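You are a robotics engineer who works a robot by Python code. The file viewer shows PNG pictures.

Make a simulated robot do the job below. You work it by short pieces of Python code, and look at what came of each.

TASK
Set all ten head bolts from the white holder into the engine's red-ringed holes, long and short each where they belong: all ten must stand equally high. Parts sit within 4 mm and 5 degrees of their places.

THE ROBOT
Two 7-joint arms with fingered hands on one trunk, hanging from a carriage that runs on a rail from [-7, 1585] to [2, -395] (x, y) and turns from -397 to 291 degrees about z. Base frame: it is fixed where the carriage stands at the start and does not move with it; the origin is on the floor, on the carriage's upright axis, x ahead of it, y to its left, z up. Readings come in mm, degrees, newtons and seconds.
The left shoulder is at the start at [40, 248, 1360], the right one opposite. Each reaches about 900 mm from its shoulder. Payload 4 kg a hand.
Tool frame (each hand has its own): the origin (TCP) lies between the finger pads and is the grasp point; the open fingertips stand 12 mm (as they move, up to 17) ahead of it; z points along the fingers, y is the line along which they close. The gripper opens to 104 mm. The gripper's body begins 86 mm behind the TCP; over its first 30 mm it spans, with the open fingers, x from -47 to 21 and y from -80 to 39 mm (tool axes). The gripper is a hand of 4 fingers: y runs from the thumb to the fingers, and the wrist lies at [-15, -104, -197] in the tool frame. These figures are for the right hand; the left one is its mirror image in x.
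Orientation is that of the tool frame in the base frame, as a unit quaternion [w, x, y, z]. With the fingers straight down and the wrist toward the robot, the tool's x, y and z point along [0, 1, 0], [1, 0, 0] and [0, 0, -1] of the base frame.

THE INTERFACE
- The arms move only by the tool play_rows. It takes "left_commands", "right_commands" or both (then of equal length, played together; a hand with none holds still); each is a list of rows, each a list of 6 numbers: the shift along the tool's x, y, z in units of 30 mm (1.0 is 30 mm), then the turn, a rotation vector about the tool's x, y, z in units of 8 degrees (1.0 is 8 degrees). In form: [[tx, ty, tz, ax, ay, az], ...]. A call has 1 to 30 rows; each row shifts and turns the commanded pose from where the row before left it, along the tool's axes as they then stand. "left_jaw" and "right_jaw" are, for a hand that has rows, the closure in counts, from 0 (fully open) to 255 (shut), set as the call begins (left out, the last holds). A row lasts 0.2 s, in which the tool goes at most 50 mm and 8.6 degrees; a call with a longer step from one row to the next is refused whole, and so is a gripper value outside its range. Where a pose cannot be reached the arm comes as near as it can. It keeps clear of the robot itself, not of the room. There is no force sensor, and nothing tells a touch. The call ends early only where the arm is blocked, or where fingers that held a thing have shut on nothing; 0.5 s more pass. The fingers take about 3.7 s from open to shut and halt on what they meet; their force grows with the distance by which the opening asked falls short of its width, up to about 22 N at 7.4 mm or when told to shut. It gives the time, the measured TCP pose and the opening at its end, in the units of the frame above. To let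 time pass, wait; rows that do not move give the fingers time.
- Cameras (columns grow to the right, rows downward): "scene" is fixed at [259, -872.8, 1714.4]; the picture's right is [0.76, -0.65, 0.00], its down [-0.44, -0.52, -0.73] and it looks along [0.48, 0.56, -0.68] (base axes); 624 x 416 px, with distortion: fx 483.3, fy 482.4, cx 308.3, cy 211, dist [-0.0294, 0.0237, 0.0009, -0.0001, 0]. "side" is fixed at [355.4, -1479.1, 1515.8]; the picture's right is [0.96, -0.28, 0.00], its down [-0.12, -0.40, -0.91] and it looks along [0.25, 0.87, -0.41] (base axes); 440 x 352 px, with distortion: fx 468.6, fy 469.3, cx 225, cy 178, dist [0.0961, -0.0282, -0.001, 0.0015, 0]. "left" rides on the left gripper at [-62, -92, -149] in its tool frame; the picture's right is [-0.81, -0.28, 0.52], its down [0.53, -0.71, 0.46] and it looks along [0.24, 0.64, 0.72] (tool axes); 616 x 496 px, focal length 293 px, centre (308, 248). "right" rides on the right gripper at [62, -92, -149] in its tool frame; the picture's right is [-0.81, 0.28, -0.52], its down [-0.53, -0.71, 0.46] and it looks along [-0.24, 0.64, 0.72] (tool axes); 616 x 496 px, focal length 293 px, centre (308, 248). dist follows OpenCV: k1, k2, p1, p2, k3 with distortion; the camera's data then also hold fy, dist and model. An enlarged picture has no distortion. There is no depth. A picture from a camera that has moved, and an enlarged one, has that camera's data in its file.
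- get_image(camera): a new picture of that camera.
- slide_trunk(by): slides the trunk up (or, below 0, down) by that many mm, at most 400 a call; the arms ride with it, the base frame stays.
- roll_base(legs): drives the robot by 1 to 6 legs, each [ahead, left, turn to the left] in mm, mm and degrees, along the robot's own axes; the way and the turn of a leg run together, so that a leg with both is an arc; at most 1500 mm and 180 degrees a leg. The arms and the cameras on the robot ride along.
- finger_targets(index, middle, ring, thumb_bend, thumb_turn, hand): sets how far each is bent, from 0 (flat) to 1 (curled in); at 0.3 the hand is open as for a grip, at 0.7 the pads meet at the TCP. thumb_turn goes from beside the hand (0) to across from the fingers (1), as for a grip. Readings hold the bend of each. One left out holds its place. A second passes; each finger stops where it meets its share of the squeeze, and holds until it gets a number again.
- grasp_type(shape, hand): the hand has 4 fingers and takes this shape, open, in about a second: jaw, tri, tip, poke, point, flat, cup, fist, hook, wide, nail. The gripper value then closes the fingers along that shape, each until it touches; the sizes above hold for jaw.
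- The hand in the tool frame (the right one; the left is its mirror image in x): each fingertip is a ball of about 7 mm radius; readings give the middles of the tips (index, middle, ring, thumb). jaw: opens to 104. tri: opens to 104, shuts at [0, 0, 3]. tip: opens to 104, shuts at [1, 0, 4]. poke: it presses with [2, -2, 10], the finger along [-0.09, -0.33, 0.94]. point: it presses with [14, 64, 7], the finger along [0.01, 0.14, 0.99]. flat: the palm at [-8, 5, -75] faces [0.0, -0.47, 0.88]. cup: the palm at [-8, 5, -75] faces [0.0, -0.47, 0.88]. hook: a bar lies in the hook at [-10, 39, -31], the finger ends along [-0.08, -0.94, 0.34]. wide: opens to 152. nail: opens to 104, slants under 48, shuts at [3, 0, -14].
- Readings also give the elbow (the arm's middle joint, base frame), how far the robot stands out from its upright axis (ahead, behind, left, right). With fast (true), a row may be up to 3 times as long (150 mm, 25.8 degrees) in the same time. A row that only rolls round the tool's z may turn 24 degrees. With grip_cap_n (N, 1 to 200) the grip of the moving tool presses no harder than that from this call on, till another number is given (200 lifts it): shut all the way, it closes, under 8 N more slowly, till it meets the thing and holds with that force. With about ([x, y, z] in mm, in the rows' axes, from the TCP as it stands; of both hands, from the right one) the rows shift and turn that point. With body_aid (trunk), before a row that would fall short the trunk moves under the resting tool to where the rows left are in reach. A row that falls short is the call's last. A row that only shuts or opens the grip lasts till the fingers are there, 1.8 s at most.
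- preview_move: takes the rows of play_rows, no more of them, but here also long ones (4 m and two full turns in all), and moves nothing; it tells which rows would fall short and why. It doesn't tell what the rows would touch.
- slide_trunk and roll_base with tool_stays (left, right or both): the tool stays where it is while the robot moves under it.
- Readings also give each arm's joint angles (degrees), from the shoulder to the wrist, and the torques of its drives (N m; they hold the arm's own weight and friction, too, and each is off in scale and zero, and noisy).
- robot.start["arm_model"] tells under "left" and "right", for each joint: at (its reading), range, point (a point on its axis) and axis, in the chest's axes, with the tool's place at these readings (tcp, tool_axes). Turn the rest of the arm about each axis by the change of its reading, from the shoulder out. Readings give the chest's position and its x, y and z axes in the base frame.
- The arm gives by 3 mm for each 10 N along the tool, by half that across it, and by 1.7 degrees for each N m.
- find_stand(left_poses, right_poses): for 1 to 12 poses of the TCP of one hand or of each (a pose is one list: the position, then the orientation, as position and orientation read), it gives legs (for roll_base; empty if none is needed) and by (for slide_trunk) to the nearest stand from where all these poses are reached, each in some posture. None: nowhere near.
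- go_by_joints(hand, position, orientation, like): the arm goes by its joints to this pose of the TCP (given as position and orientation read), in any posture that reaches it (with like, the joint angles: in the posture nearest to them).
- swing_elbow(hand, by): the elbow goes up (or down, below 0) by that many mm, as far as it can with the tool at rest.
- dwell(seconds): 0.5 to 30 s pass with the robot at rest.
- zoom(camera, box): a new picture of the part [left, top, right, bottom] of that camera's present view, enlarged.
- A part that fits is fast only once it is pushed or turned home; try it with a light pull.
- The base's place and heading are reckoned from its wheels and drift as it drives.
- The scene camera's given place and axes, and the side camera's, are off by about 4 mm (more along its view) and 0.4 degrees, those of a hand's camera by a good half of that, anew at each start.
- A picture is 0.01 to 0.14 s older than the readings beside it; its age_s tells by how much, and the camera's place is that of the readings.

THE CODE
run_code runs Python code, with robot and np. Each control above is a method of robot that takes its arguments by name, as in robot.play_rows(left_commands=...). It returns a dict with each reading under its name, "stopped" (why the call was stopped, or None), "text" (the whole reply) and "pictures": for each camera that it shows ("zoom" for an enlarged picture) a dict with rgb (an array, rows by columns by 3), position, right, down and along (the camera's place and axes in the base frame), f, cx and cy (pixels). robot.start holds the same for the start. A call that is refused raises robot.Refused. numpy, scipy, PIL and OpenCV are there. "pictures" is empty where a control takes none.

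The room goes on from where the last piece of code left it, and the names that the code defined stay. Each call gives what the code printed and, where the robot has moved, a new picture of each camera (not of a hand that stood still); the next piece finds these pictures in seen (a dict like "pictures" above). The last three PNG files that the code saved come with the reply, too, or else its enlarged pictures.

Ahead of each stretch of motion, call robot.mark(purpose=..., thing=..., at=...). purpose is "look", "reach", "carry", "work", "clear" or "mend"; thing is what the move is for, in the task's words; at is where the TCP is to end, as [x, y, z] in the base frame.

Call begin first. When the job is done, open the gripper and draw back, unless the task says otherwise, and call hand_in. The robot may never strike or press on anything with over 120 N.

Request:
begin()

```text
The code runs in /workdir/runs/start0.
time_s: 0.0
left_position: [510.4, -12.5, 1185.2]
left_orientation: [0.0, 0.707, 0.707, 0.0]
left_gripper_width: 103.6
left_shape: jaw
left_bend: [0.3, 0.3, 0.3, 0.3, 0.97]
left_fingertips: [[-5.2, 58.1, 2.9], [10.1, 59.3, 3.7], [27.6, 60.2, 0.5], [0.3, -59.3, 2.1]]
left_joint angles: [39.2, -5.7, -36.9, 109.2, -3.6, -114.4, 35.7]
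left_joint torques: [14.27, -4.7, 2.93, 4.96, -0.27, 0.57, 0.09]
left_elbow: [263.0, 198.3, 1128.0]
right_position: [332.4, -471.2, 1192.3]
right_orientation: [0.0, 0.707, 0.707, 0.001]
right_gripper_width: 103.6
right_shape: jaw
right_bend: [0.3, 0.3, 0.3, 0.3, 0.97]
right_fingertips: [[6.0, 57.6, 2.6], [-11.1, 58.5, 4.3], [-27.3, 59.0, -0.1], [0.4, -58.9, 2.0]]
right_joint angles: [-24.9, 43.8, 57.3, 137.1, 67.5, -96.4, 5.4]
right_joint torques: [1.98, 9.06, 3.83, 3.1, -0.02, 0.59, -0.05]
right_elbow: [-33.8, -489.8, 1154.7]
trunk travel left (down, up): [-482.0, 281.0]
robot x, y, heading: [0.1, -2.8, -0.3]
stands out: [587.0, 116.0, 310.0, 568.0]
chest position: [-0.4, -0.1, 1359.8]
chest axes: [[1.0, 0.0, 0.0], [0.0, 1.0, 0.0], [0.0, 0.0, 1.0]]
at 0 s; pictures: scene, right, left, side
```

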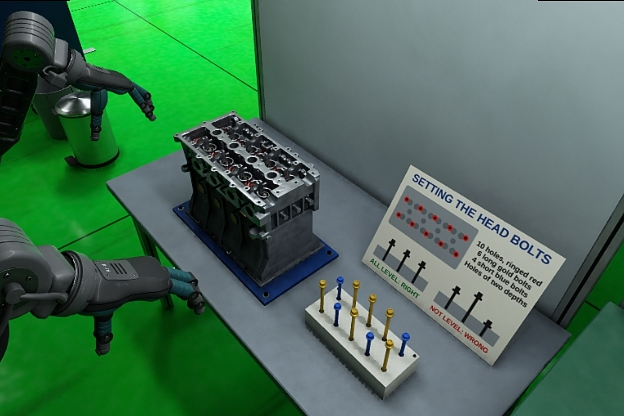

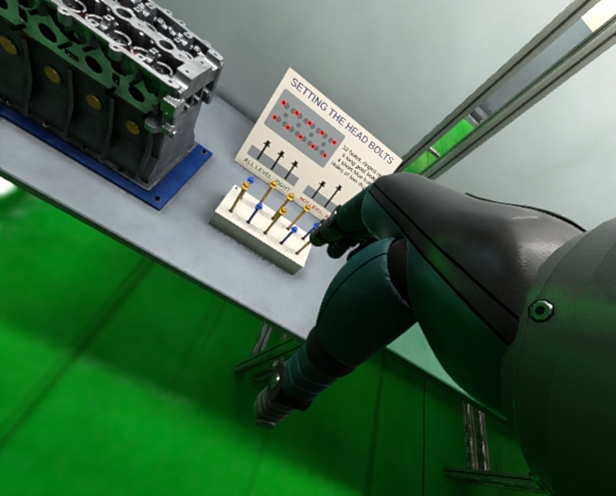

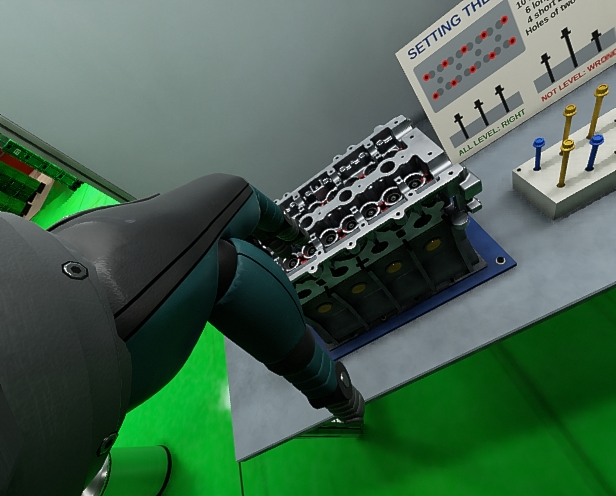

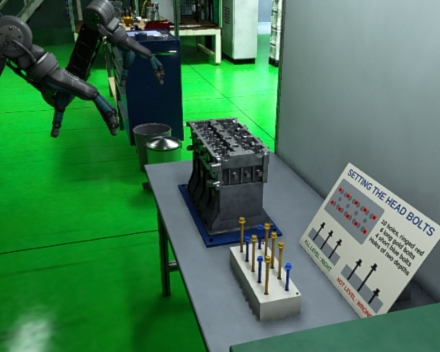

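```python
import pickle, os
from PIL import Image
print(robot.start.keys())
print(robot.start["arm_model"])
for k,v in robot.start['pictures'].items():
    print(k,{a:b for a,b in v.items() if a!='rgb'})
Z={}
def zm(cam,box,name=None):
    r=robot.zoom(camera=cam,box=box)
    p=r['pictures']['zoom']
    if name:
        Z[name]=p
        Image.fromarray(p['rgb']).save(name+'.png')
    return p
p=zm('scene',[165,100,335,240],'s_eng')
print({a:b for a,b in p.items() if a!='rgb'},p['rgb'].shape)
p=zm('scene',[295,265,435,405],'s_hold')
p=zm('scene',[355,155,575,375],'s_sign')
```

```text
dict_keys(['stopped', 'text', 'time_s', 'left_position', 'left_orientation', 'left_gripper_width', 'left_shape', 'left_bend', 'left_fingertips', 'left_joint angles', 'left_joint torques', 'left_elbow', 'right_position', 'right_orientation', 'right_gripper_width', 'right_shape', 'right_bend', 'right_fingertips', 'right_joint angles', 'right_joint torques', 'right_elbow', 'trunk travel left (down, up)', 'robot x, y, heading', 'stands out', 'chest position', 'chest axes', 'pictures', 'arm_model'])
{'left': {'at': [39.22, -5.74, -36.88, 109.23, -3.57, -114.42, 35.66], 'range': [[-66.0, 170.0], [-23.0, 147.0], [-147.0, 147.0], [2.0, 144.0], [-164.0, 164.0], [-115.0, 115.0], [-172.0, 172.0]], 'point': [[40.0, 176.5, 0.0], [40.0, 248.3, 0.0], [101.2, 238.5, -75.0], [262.0, 197.5, -233.1], [324.7, 128.8, -162.7], [406.4, 1.9, 22.6], [439.5, 1.9, -21.3]], 'axis': [[0.0, -1.0, 0.0], [0.7747, 0.0, 0.6323], [-0.6292, 0.1, 0.7708], [-0.5155, -0.7959, -0.3175], [-0.3421, 0.5309, -0.7753], [-0.4656, -0.8124, -0.3509], [-0.6017, -0.0001, 0.7987]], 'slides': [False, False, False, False, False, False, False], 'tcp': [510.9, -13.1, -174.6], 'tool_axes': [[0.0, 1.0, 0.0001], [1.0, 0.0, -0.0001], [-0.0001, 0.0001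, -1.0]]}, 'right': {'at': [-24.9, 43.75, 57.26, 137.14, 67.5, -96.38, 5.41], 'range': [[-66.0, 170.0], [-23.0, 147.0], [-147.0, 147.0], [2.0, 144.0], [-164.0, 164.0], [-115.0, 115.0], [-172.0, 172.0]], 'point': [[40.0, -176.5, 0.0], [40.0, -248.3, 0.0], [10.4, -315.6, -63.8], [-36.1, -491.3, -203.4], [55.5, -509.0, -133.3], [228.4, -486.6, 30.2], [261.5, -486.6, -13.7]], 'axis': [[0.0, -1.0, 0.0], [-0.907, 0.0, 0.4211], [-0.3042, -0.6915, -0.6552], [-0.6054, -0.3907, 0.6934], [0.7233, 0.0936, 0.6842], [0.0753, -0.9956, 0.0566], [0.6019, 0.0001, -0.7986]], 'slides': [False, False, False, False, False, False, False], 'tcp': [332.8, -471.6, -167.0], 'tool_axes': [[0.0, 1.0, 0.0001], [1.0, 0.0, 0.0001], [0.0001, 0.0001, -1.0]]}}
scene {'position': array([ 259. , -872.8, 1714.4]), 'right': array([ 0.7604, -0.6494,  0.    ]), 'down': array([-0.4425, -0.5181, -0.732 ]), 'along': array([ 0.4754,  0.5566, -0.6813]), 'f': 483.3, 'cx': 308.3, 'cy': 211.0, 'fy': 482.4, 'dist': array([-0.0294,  0.0237,  0.0009, -0.0001,  0.    ]), 'model': 'radial', 'age_s': 0.103}
right {'position': array([ 239.7, -409.5, 1341.7]), 'right': array([ 0.2755, -0.8105,  0.5169]), 'down': array([-0.7134, -0.5327, -0.4552]), 'along': array([ 0.6443, -0.2433, -0.7249]), 'f': 292.6, 'cx': 308.0, 'cy': 248.0, 'age_s': 0.119}
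left {'position': array([ 420.1,  -73.7, 1334.1]), 'right': array([-0.2745, -0.8103, -0.5179]), 'down': array([-0.7128,  0.5329, -0.456 ]), 'along': array([ 0.6454,  0.244 , -0.7238]), 'f': 292.6, 'cx': 308.0, 'cy': 248.0, 'age_s': 0.129}
side {'position': array([  355.4, -1479.1,  1515.8]), 'right': array([ 0.9606, -0.278 ,  0.    ]), 'down': array([-0.1153, -0.3983, -0.91  ]), 'along': array([ 0.253 ,  0.8741, -0.4147]), 'f': 468.6, 'cx': 225.0, 'cy': 178.0, 'fy': 469.3, 'dist': array([ 0.0961, -0.0282, -0.001 ,  0.0015,  0.    ]), 'model': 'radial', 'age_s': 0.109}
{'position': array([ 259. , -872.8, 1714.4]), 'right': array([ 0.7604, -0.6494,  0.    ]), 'down': array([-0.4425, -0.5181, -0.732 ]), 'along': array([ 0.4754,  0.5566, -0.6813]), 'f': 1421.0, 'cx': 484.1, 'cy': 328.3, 'age_s': 0.103} (414, 624, 3)
at 0 s; pictures: s_eng.png, s_hold.png, s_sign.png
```

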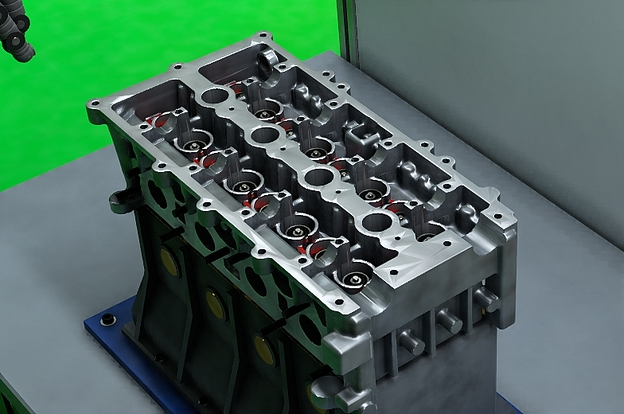

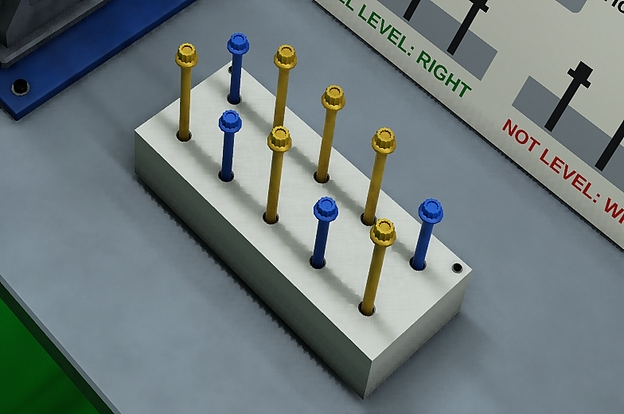

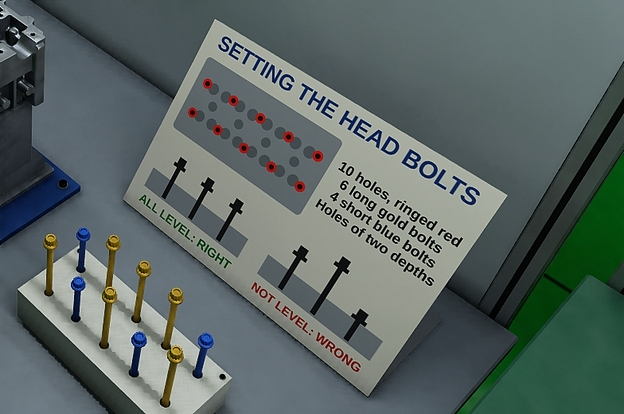

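```python
p=zm('side',[175,105,295,205],'d_eng')
p=zm('side',[215,205,325,325],'d_hold')
p=zm('left',[260,100,500,300],'l_eng')
```

```text
at 0 s; pictures: d_eng.png, d_hold.png, l_eng.png
```

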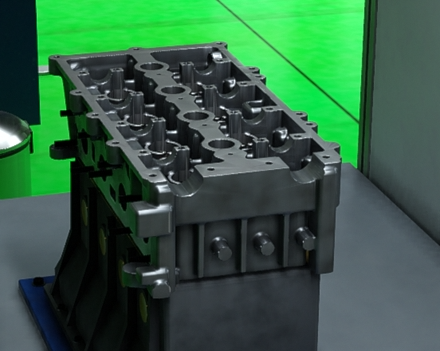

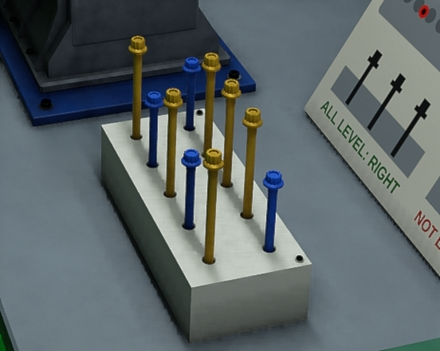

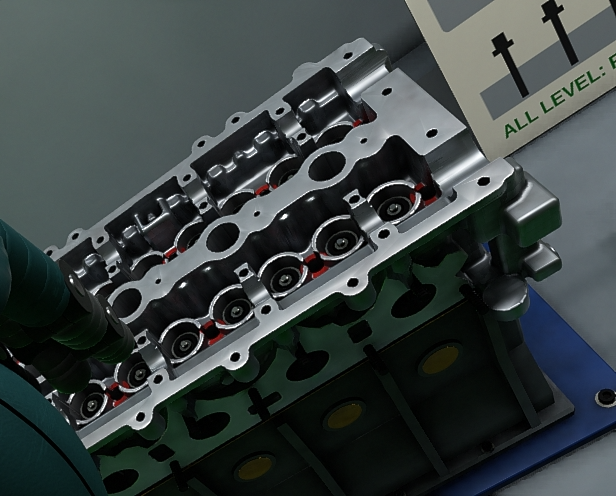

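```python
p=zm('right',[200,165,340,280],'r_hold')
p=zm('left',[490,70,616,230],'l_hold')
p=zm('right',[30,0,240,150],'r_eng')
```

```text
at 0 s; pictures: r_hold.png, l_hold.png, r_eng.png
```

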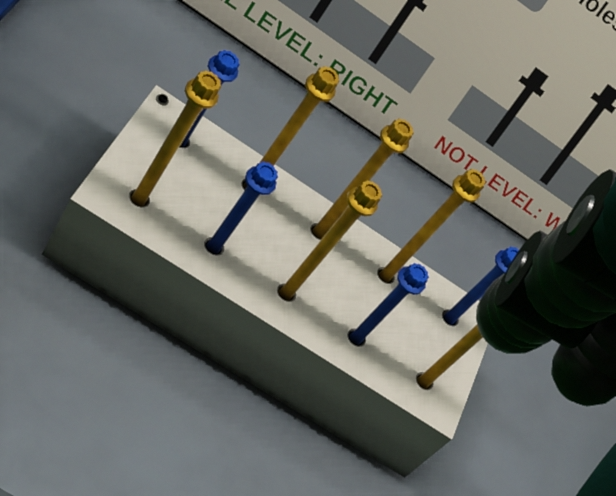

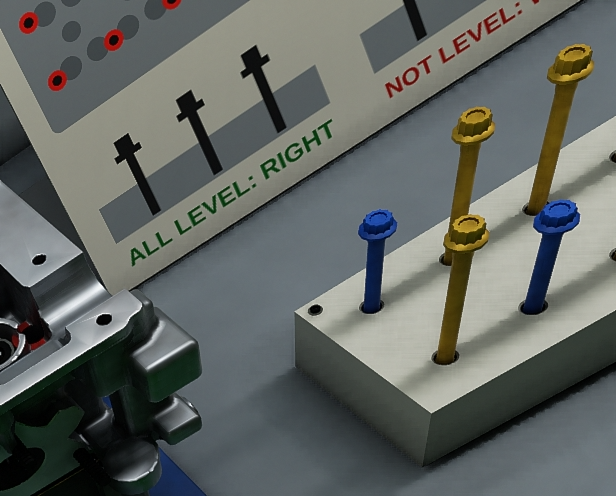

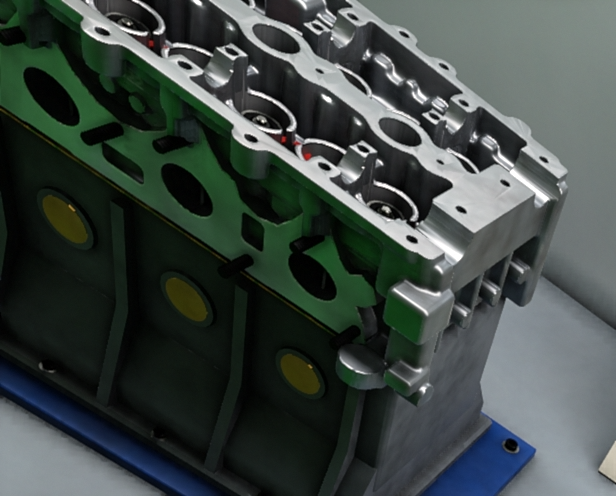

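```python
import cv2
from scipy.spatial.transform import Rotation as Rot
from scipy.optimize import least_squares
np.set_printoptions(precision=1,suppress=True,linewidth=160)
def ray(p,u,v):
    d=p['along']+p['right']*(u-p['cx'])/p['f']+p['down']*(v-p['cy'])/p.get('fy',p['f'])
    return np.array(p['position'],float),d/np.linalg.norm(d)
def proj(p,X):
    d=np.asarray(X,float)-p['position']
    z=d@p['along']
    return np.stack([p['cx']+p['f']*(d@p['right'])/z,p['cy']+p.get('fy',p['f'])*(d@p['down'])/z],-1)
def tri(obs):
    A=np.zeros((3,3));b=np.zeros(3);rs=[]
    for n,(u,v) in obs.items():
        o,d=ray(Z[n],u,v);M=np.eye(3)-np.outer(d,d);A+=M;b+=M@o;rs.append((o,M))
    X=np.linalg.solve(A,b)
    return X,np.array([np.linalg.norm(M@(X-o)) for o,M in rs])
def onz(p,u,v,z):
    o,d=ray(p,u,v);return o+d*(z-o[2])/d[2]
O={
'N0t':dict(s_hold=(186,50),d_hold=(138,39),r_hold=(206,82),l_hold=(467,224)),
'N1t':dict(s_hold=(230,116),d_hold=(154,95),r_hold=(264,173),l_hold=(560,209)),
'N2t':dict(s_hold=(280,133),d_hold=(172,92),r_hold=(368,191)),
'N3t':dict(s_hold=(326,204),d_hold=(191,153),r_hold=(415,274)),
'N4t':dict(s_hold=(384,226),d_hold=(213,153)),
'F0t':dict(s_hold=(238,38),d_hold=(192,61),r_hold=(226,60),l_hold=(378,217)),
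'F1t':dict(s_hold=(286,51),d_hold=(211,56),r_hold=(325,77),l_hold=(475,115)),
'F2t':dict(s_hold=(333,92),d_hold=(231,82),r_hold=(401,130),l_hold=(574,53)),
'F3t':dict(s_hold=(384,135),d_hold=(253,111),r_hold=(472,180)),
'F4t':dict(s_hold=(431,205),d_hold=(274,175)),
'N0b':dict(s_hold=(184,135),d_hold=(136,138),r_hold=(140,199),l_hold=(446,357)),
'N1b':dict(s_hold=(226,176),d_hold=(153,165),r_hold=(214,246),l_hold=(534,307)),
'N2b':dict(s_hold=(272,218),d_hold=(170,195),r_hold=(287,293)),
'N3b':dict(s_hold=(318,263),d_hold=(189,227),r_hold=(357,338)),
'N4b':dict(s_hold=(367,310),d_hold=(209,261),r_hold=(425,381)),
'F0b':dict(s_hold=(234,100),d_hold=(190,128),l_hold=(372,307)),
'F2b':dict(s_hold=(322,177),d_hold=(226,185),r_hold=(319,231),l_hold=(536,209)),
'F3b':dict(s_hold=(369,220),d_hold=(247,216),r_hold=(386,275)),
'F4b':dict(s_hold=(418,264),d_hold=(269,249),r_hold=(451,317)),
'eA':dict(s_eng=(339,301),l_eng=(484,181),r_eng=(413,239),d_eng=(153,179)),
'eB':dict(s_eng=(394,272),l_eng=(432,133),r_eng=(461,209),d_eng=(211,168)),
'eC':dict(s_eng=(447,243),l_eng=(388,91),r_eng=(506,184),d_eng=(268,165)),
'eD':dict(s_eng=(498,216),l_eng=(349,55),r_eng=(543,159),d_eng=(326,155)),
'eE':dict(s_eng=(261,251),l_eng=(352,283),r_eng=(250,137),d_eng=(115,144)),
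'eF':dict(s_eng=(207,205),l_eng=(235,357),r_eng=(101,31)),
'eG':dict(s_eng=(161,166),l_eng=(140,417)),
'sp4':dict(s_eng=(377,222),l_eng=(327,165),r_eng=(400,131),d_eng=(221,144)),
'sp3':dict(s_eng=(319,177),l_eng=(222,237),r_eng=(276,38),d_eng=(196,116)),
'sp2':dict(s_eng=(265,134),l_eng=(124,303),d_eng=(173,90)),
'sp1':dict(s_eng=(215,96),d_eng=(152,66)),
'eH':dict(s_eng=(96,102),d_eng=(54,57)),
'eI':dict(s_eng=(262,36),d_eng=(221,44)),
}
for k,o in O.items():
    X,r=tri(o);print(k,X,r)
```

```text
N0t [ 722.9 -380.   865.4] [3.1 1.7 1.5 0.9]
N1t [ 722.8 -430.3  833.1] [3.8 1.9 1.6 1.1]
N2t [ 723.5 -479.6  864.9] [2.9 1.5 1.7]
N3t [ 723.8 -529.5  831.9] [3.1 1.1 2.2]
N4t [ 726.7 -575.9  860.9] [1.2 1.2]
F0t [ 779.  -380.1  833.1] [4.2 2.5 1.4 1.4]
F1t [ 778.8 -430.   865.6] [3.3 1.7 1.6 1. ]
F2t [ 778.5 -480.1  866. ] [3.3 1.4 2.  0.5]
F3t [ 779.8 -529.4  864.5] [2.9 1.  2.3]
F4t [ 784.3 -574.2  826.4] [1. 1.]
N0b [ 722.9 -381.   755.3] [4.3 2.6 1.5 0.8]
N1b [ 723.  -430.9  755.4] [3.5 2.1 1.1 1. ]
N2b [ 723.9 -481.1  755. ] [3.2 1.8 1.8]
N3b [ 723.8 -531.3  755. ] [3.1 1.6 1.8]
N4b [ 723.8 -581.5  755.4] [2.9 1.6 1.7]
F0b [ 779.  -380.1  755.1] [2.6 1.9 1.4]
F2b [ 779.3 -480.5  755.3] [3.5 2.1 1.3 1. ]
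F3b [ 779.9 -530.8  755.2] [2.9 1.7 1.6]
F4b [ 779.9 -581.   756. ] [3.  1.8 1.7]
eA [ 700.3 -188.8  986.2] [4.9 1.6 1.1 5.1]
eB [ 752.4 -188.7  988. ] [3.3 1.  0.4 2.5]
eC [ 805.9 -189.2  987.2] [4.6 1.2 0.8 4.5]
eD [ 859.5 -188.8  988.4] [3.3 1.4 0.4 2.2]
eE [688.4 -99.9 986.9] [4.1 1.6 0.6 4.3]
eF [686.1 -21.9 990.7] [1.4 0.6 1.6]
eG [683.7  45.9 995. ] [0.2 0.2]
sp4 [ 780.1 -130.9  987.9] [3.6 1.5 0.2 3.7]
sp3 [780.3 -50.2 987.3] [3.7 1.7 0.2 3.8]
sp2 [780.8  31.2 987.1] [4.  2.  4.2]
sp1 [785.7 127.2 978.6] [1.8 1.8]
eH [695.2 188.  978.9] [3.7 3.7]
eI [881.3 192.  974.8] [1.1 1.1]
at 0 s; pictures: none, as the robot has not moved
```

```python
p=zm('scene',[180,120,284,189],'s_e1')
p=zm('scene',[220,145,324,214],'s_e2')
p=zm('left',[350,140,453,223],'l_e1')
for n in ['s_e1','s_e2','l_e1']:
    im=Image.fromarray(Z[n]['rgb']);im.resize((im.width*2,im.height*2),Image.LANCZOS).save(n+'.png')
```

```text
at 0 s; pictures: s_e1.png, s_e2.png, l_e1.png
```

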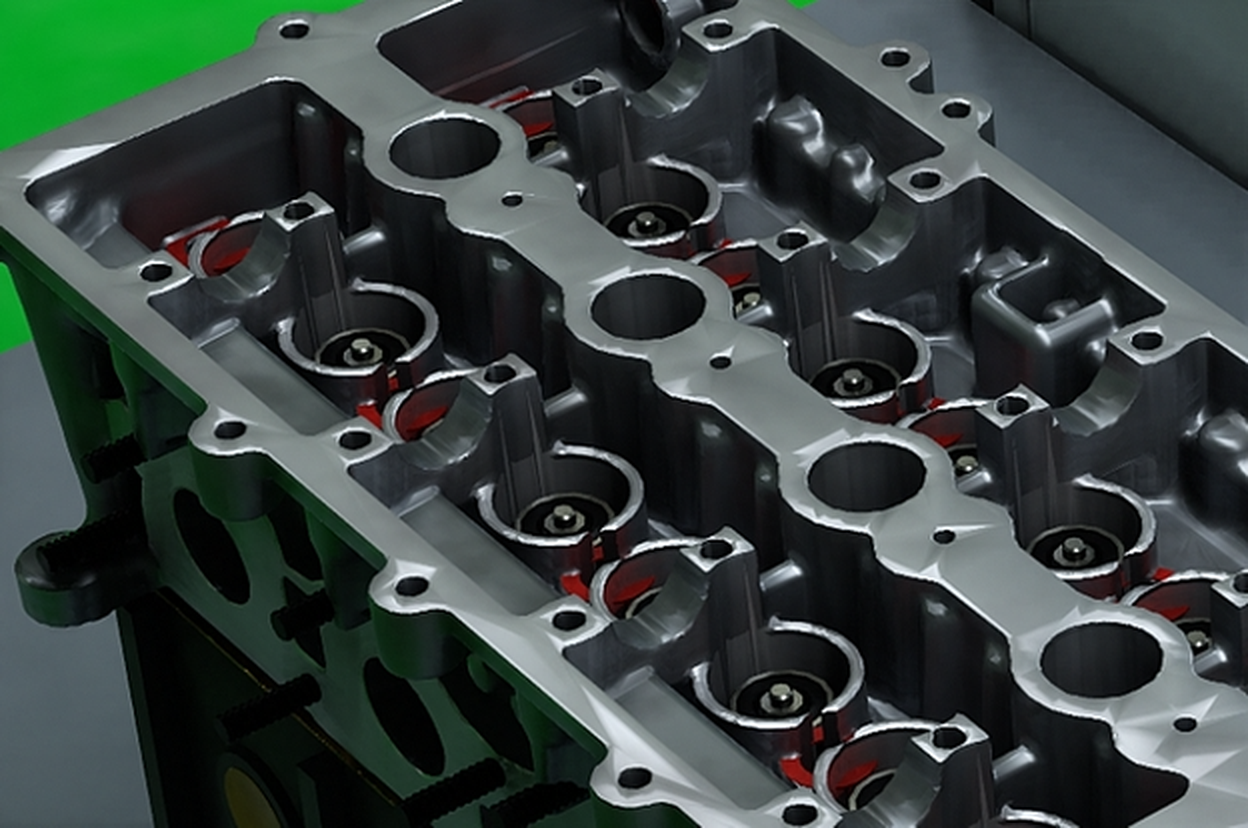

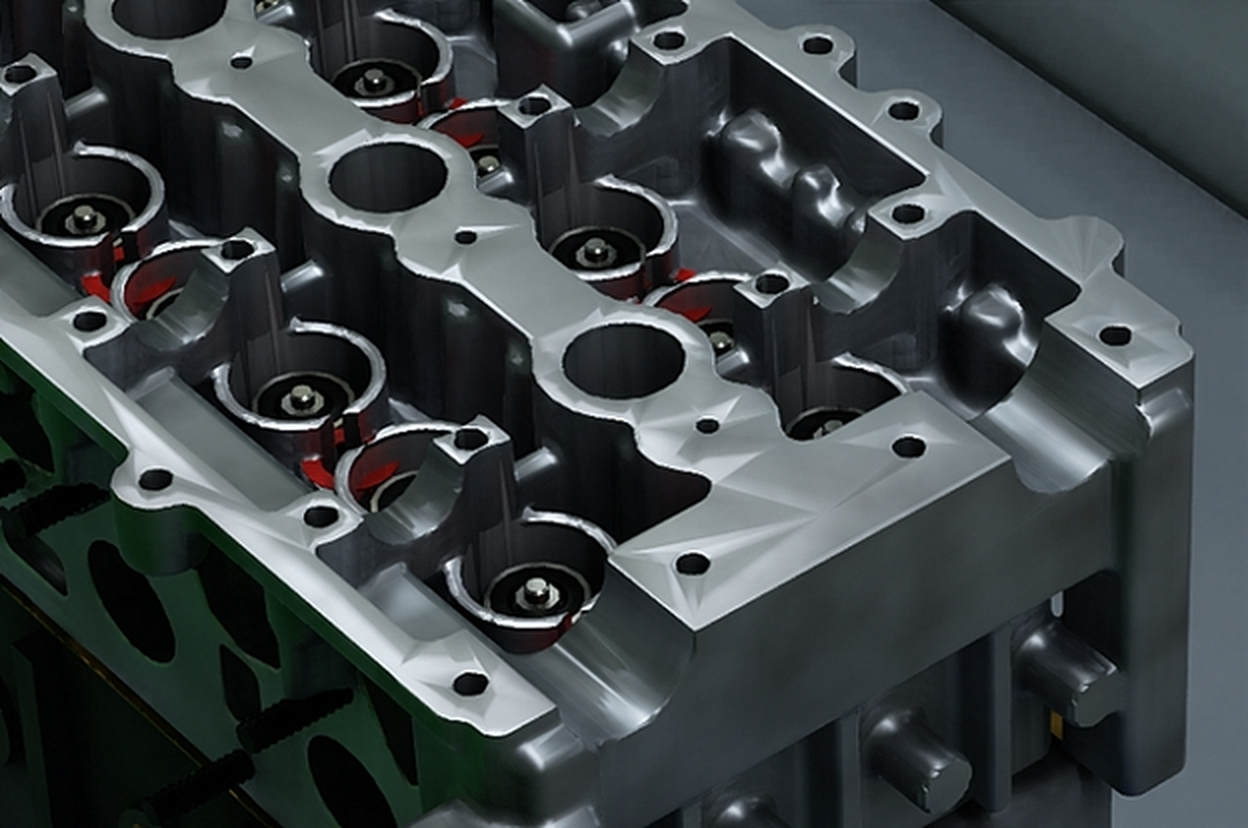

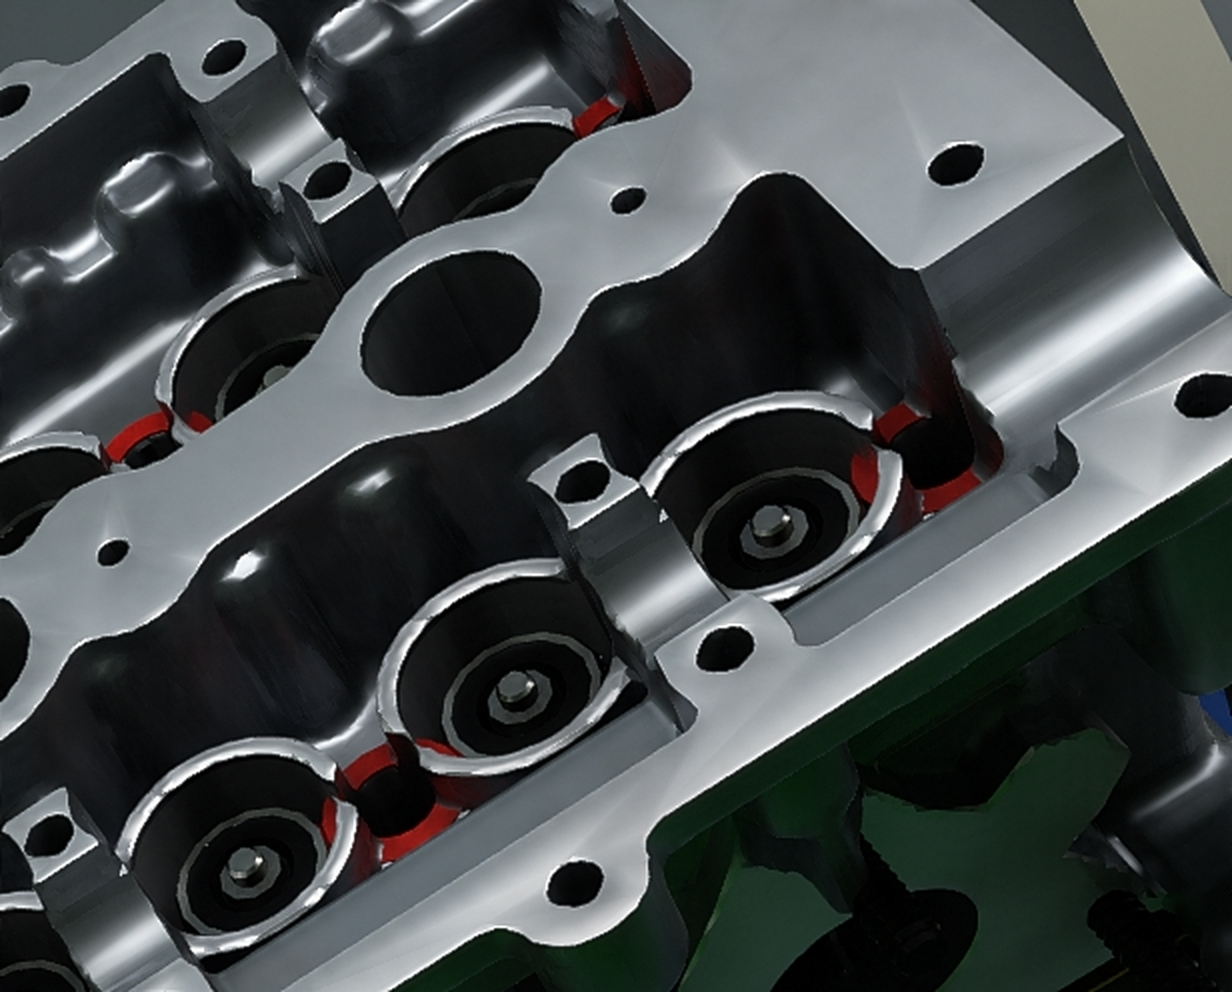

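```python
p=zm('left',[280,185,383,268],'l_e2')
p=zm('left',[410,10,530,115],'l_sign')
p=zm('scene',[380,180,484,272],'s_map')
for n in ['l_e2','l_sign','s_map']:
    im=Image.fromarray(Z[n]['rgb']);im.resize((im.width*2,im.height*2),Image.LANCZOS).save(n+'.png')
```

```text
at 0 s; pictures: l_e2.png, l_sign.png, s_map.png
```

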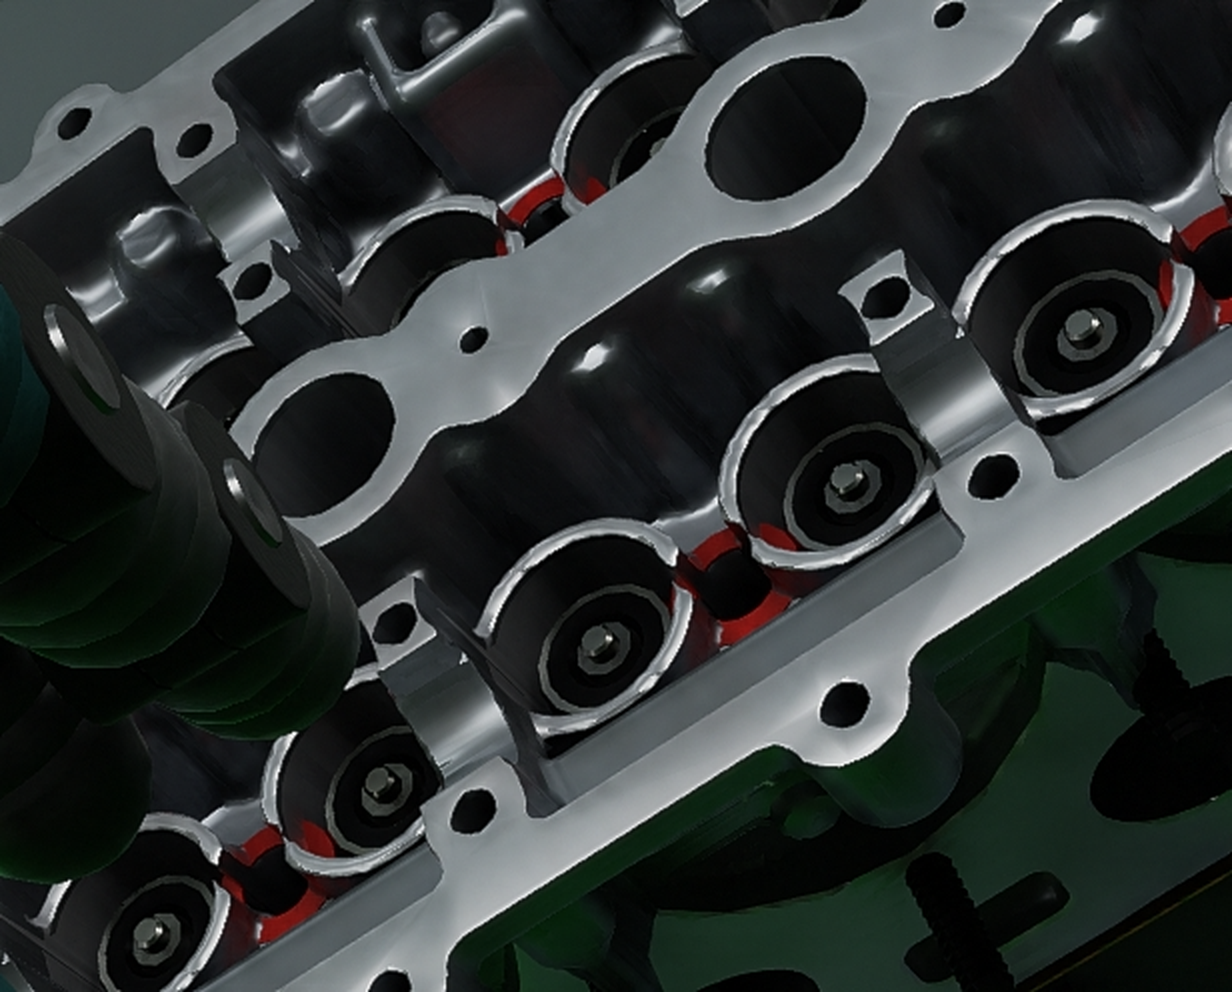

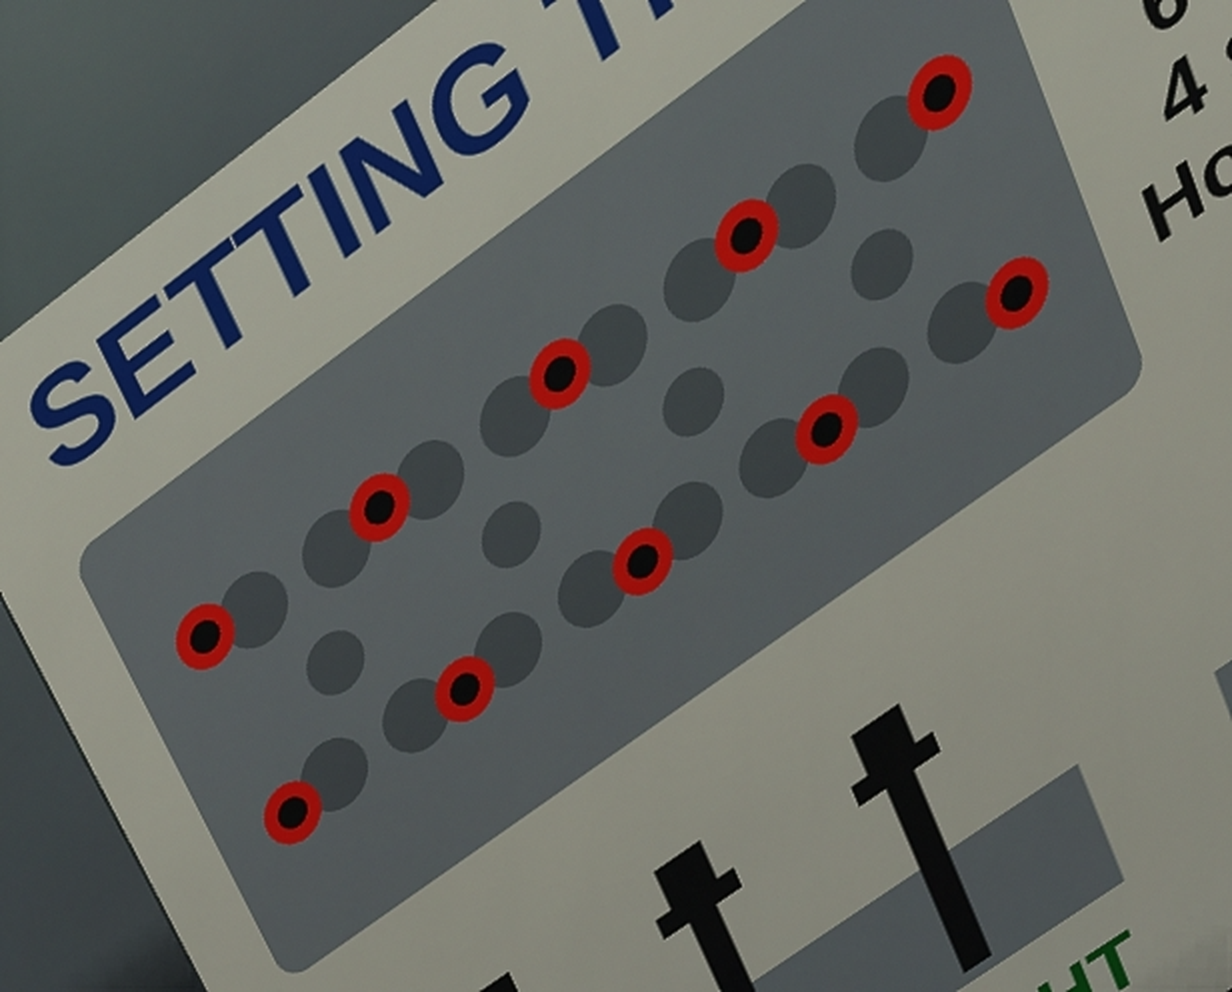

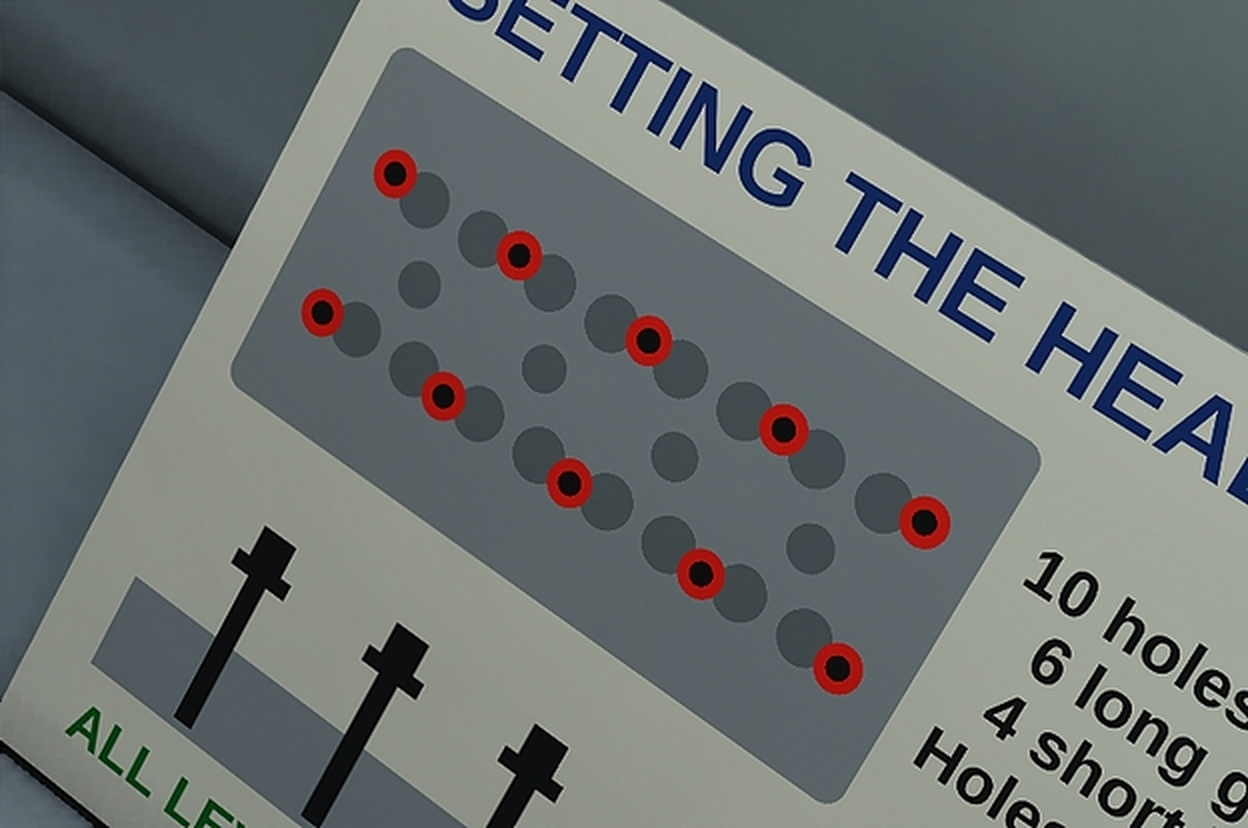

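```python
from scipy import ndimage as ndi
raw={
's_e1':dict(t0=(294,30),sp1=(444,148),sp2=(647,305),sp3=(866,475),sp4=(1102,659),m1=(512,200),m2=(720,362),m3=(944,537),m4=(1185,724),ni1=(298,210),ni2=(498,373),ni3=(715,548),ni4=(947,737),no1=(156,272),no2=(354,439),no3=(568,619),no4=(799,813),fi1=(586,87),fi2=(791,239),fi3=(1011,405),fo1=(717,30),fo2=(925,180),fo3=(1146,341),eG=(230,429),eF=(412,585),eE=(634,777),r1=(895,58),r2=(956,109)),
's_e2':dict(sp3=(387,177),sp4=(624,360),m2=(241,62),m3=(465,237),m4=(707,426),ni2=(19,73),ni3=(236,249),ni4=(469,438),no3=(89,320),no4=(320,516),fi3=(534,105),fi4=(770,283),fo3=(669,40),fo4=(907,213),eE=(155,479),eA=(470,683),eB=(692,563),eC=(908,447),eD=(1115,335),r3=(817,45),r4=(903,110)),
'l_e1':dict(sp4=(451,323),m4=(628,200),m3=(113,552),eB=(956,163),eA=(1204,396),ni4=(583,482),no4=(725,648),ni3=(50,835),eE=(575,882),fi4=(327,180),fo4=(224,57)),
'l_e2':dict(sp3=(786,128),m3=(949,14),m2=(474,339),ni3=(885,297),no3=(993,476),ni2=(394,624),no2=(473,811),eF=(843,703),fi2=(254,282),fo2=(194,140),r2=(74,124))}
OBS=[] # (point, picname, u, v, sigma)
for n,d in raw.items():
    for k,(u,v) in d.items(): OBS.append((k,n,u/2,v/2,0.7))
for k,o in O.items():
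    for n,(u,v) in o.items(): OBS.append((k,n,u,v,1.2))
camof=lambda n:{'s':'scene','d':'side','l':'left','r':'right'}[n[0]]
cams=['scene','side','left','right']
def corr(p,c):
    # c: 3 shift + 3 rotvec(deg) in the camera's own axes
    R=np.stack([p['right'],p['down'],p['along']],1)
    U,_,Vt=np.linalg.svd(R);R=U@Vt
    R2=R@Rot.from_rotvec(np.radians(c[3:6])).as_matrix()
    q=dict(p);q['position']=p['position']+R@c[:3];q['right'],q['down'],q['along']=R2.T
    return q
def ba(OBS):
    names=sorted({o[0] for o in OBS})
    X0={}
    for k in names:
        ob={o[1]:(o[2],o[3]) for o in OBS if o[0]==k}
        if len({camof(n) for n in ob})>1: X0[k]=tri(ob)[0]
        else:
            n=list(ob)[0];X0[k]=onz(Z[n],*ob[n],987.5)
    def unpack(x):
        return {c:x[6*i:6*i+6] for i,c in enumerate(cams)},x[24:28],{k:x[28+3*i:31+3*i] for i,k in enumerate(names)}
    def f(x):
        C,zz,X=unpack(x);r=[]
        P={n:corr(Z[n],C[camof(n)]) for n in {o[1] for o in OBS}}
        for k,n,u,v,s in OBS: r+=list((proj(P[n],X[k])-[u,v])/s)
        for c in cams:
            s=1 if c in('scene','side') else .55
            r+=list(C[c]/(s*np.array([3,3,5,.3,.3,.3])))
        for k in names:
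            if k[0] in 'NF':
                if k[2]=='b':
                    r.append((X[k][2]-zz[1])/.1)
                else: r.append((X[k][2]-zz[3 if k[:2] in('N1','N3','F0','F4') else 2])/.1)
            else: r.append((X[k][2]-zz[0])/.1)
        return np.array(r)
    x0=np.concatenate([np.zeros(24),[987.5,755,865,833]]+[X0[k] for k in names])
    s=least_squares(f,x0,loss='soft_l1')
    print('rms',np.sqrt(np.mean(s.fun**2)))
    return unpack(s.x)
C,zz,PT=ba(OBS)
np.set_printoptions(precision=2)
print(C,zz)
for k,v in PT.items():print(k,v)
```

```text
rms 0.4626042449730267
{'scene': array([-0.58,  2.33,  0.47, -0.04,  0.14,  0.02]), 'side': array([-0.02,  1.  , -0.87,  0.19,  0.  ,  0.17]), 'left': array([-0.09,  0.52, -2.07,  0.04,  0.  , -0.15]), 'right': array([ 0.41, -1.41,  1.17, -0.01,  0.06, -0.03])} [988.83 758.14 867.47 835.13]
F0b [ 777.74 -382.06  758.14]
F0t [ 778.18 -381.77  835.13]
F1t [ 778.14 -431.62  867.47]
F2b [ 778.45 -481.91  758.14]
F2t [ 778.02 -481.57  867.47]
F3b [ 778.7  -532.58  758.15]
F3t [ 777.99 -531.2   867.46]
F4b [ 779.   -582.34  758.15]
F4t [ 779.06 -580.89  835.12]
N0b [ 722.11 -382.69  758.14]
N0t [ 722.22 -381.58  867.46]
N1b [ 722.21 -432.46  758.14]
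N1t [ 722.04 -431.97  835.13]
N2b [ 722.81 -483.04  758.15]
N2t [ 722.33 -481.34  867.47]
N3b [ 722.63 -533.03  758.15]
N3t [ 722.27 -531.27  835.12]
N4b [ 722.73 -582.92  758.15]
N4t [ 722.92 -581.48  867.47]
eA [ 699.34 -190.29  988.79]
eB [ 752.27 -190.32  988.84]
eC [ 805.81 -190.61  988.84]
eD [ 859.95 -190.17  988.84]
eE [ 688.12 -102.34  988.84]
eF [688.16 -22.16 988.82]
eG [687.86  47.91 988.83]
eH [691.56 168.7  988.83]
eI [870.6  164.83 988.82]
fi1 [817.25 107.84 988.83]
fi2 [817.53  28.03 988.84]
fi3 [817.82 -51.97 988.83]
fi4 [ 817.97 -131.89  988.83]
fo1 [853.31 108.08 988.83]
fo2 [853.76  28.15 988.82]
fo3 [853.69 -52.12 988.83]
fo4 [ 853.9  -131.92  988.83]
m1 [779.66  80.76 988.83]
m2 [779.84   0.76 988.83]
m3 [780.   -79.25 988.82]
m4 [ 780.16 -159.28  988.81]
ni1 [741.68 108.1  988.83]
ni2 [741.77  28.07 988.84]
ni3 [742.01 -52.18 988.84]
ni4 [ 742.   -132.15  988.84]
no1 [705.67 107.77 988.83]
no2 [705.85  27.82 988.84]
no3 [706.05 -52.24 988.84]
no4 [ 706.17 -132.39  988.84]
r1 [877.5   72.08 988.83]
r2 [875.52  46.19 988.82]
r3 [876.73 -74.05 988.83]
r4 [ 875.87 -103.95  988.83]
sp1 [779.42 107.85 988.83]
sp2 [779.97  28.51 988.82]
sp3 [779.75 -52.27 988.82]
sp4 [ 780.06 -132.39  988.82]
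t0 [779.5  171.1  988.83]
at 0 s; pictures: none, as the robot has not moved
```

```python
Zr=dict(Z)
for n in list(Z): Z[n]=corr(Zr[n],C[camof(n)])
Ls=[(205,636),(379,508),(560,374),(746,236),(940,93),(292,813),(464,689),(643,562),(827,429),(1017,293)]
Ss=[(395,174),(519,256),(648,341),(783,430),(924,523),(322,313),(443,396),(569,483),(701,574),(838,669)]
S=np.array([tri(dict(l_sign=(a[0]/2,a[1]/2),s_map=(b[0]/2,b[1]/2)))[0] for a,b in zip(Ls,Ss)])
L=(np.linalg.norm(S[0]-S[4])+np.linalg.norm(S[5]-S[9]))/2
print(L,[np.linalg.norm(S[i]-S[i+5])/L*320 for i in range(5)])
for z in (945,950,955,960):
    print(z,[onz(Z[n],u/2,v/2,z)[:2] for n,u,v in [('l_e1',930,455),('l_e1',395,797),('l_e2',733,584),('l_e2',273,884)]])
def rect(p,c,half,s=10,ax=((0,-1,0),(-1,0,0))):
    hx,hy=(half,half) if np.isscalar(half) else half
    a=(np.arange(int(2*hx*s))+.5)/s-hx;b=(np.arange(int(2*hy*s))+.5)/s-hy
    A,B=np.meshgrid(a,b)
    X=np.asarray(c,float)+A[...,None]*np.array(ax[0],float)+B[...,None]*np.array(ax[1],float)
    uv=(proj(p,X)).astype(np.float32)
    return cv2.remap(np.ascontiguousarray(p['rgb']),uv[...,0],uv[...,1],cv2.INTER_CUBIC)
def grid(im,s=10,step=5):
    im=im.copy();h,w=im.shape[:2];ov=im.copy()
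    for k in range(-60,61):
        col=(0,255,255) if k==0 else (255,255,255)
        cv2.line(ov,(w//2+int(k*step*s),0),(w//2+int(k*step*s),h),col,1);cv2.line(ov,(0,h//2+int(k*step*s)),(w,h//2+int(k*step*s)),col,1)
    return cv2.addWeighted(im,.7,ov,.3,0)
def gam(im,g=.6): return (255*(im/255.)**g).astype(np.uint8)
def save(im,n): Image.fromarray(im).save(n+'.png')
rows=[]
for z in (948,952,956):
    rows.append(np.hstack([grid(gam(rect(Z[n],(x,-92.1,z),20,8)),8) for n,x in [('l_e1',737),('s_e2',737),('l_e1',823),('s_e2',823)]]))
save(np.vstack(rows),'a')
# bolt profile
def sideax(p,c):
    d=np.asarray(c)-p['position'];d[2]=0;d/=np.linalg.norm(d);return ((d[1],-d[0],0),(0,0,-1))
pz=corr(zm('left',[535,125,605,195]),C['left']);pd=corr(zm('side',[225,208,275,258]),C['side'])
c=PT['N0t']-[0,0,10]
save(np.hstack([grid(rect(p,c,25,12,sideax(p,c)),12) for p in (pz,pd)]),'b')
```

```text
181.57289856637198 [np.float64(82.24861748702904), np.float64(81.70663463587306), np.float64(82.00525447850801), np.float64(81.82246551954614), np.float64(81.90647706199583)]
945 [array([ 751.65, -175.77]), array([752.26, -93.31]), array([751.89,  -9.35]), array([751.46,  74.48])]
950 [array([ 747.38, -174.47]), array([747.98, -93.06]), array([747.62, -10.17]), array([747.19,  72.58])]
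955 [array([ 743.12, -173.16]), array([743.71, -92.81]), array([743.35, -11.  ]), array([742.93,  70.68])]
960 [array([ 738.85, -171.86]), array([739.43, -92.56]), array([739.08, -11.82]), array([738.66,  68.78])]
at 0 s; pictures: a.png, b.png
```

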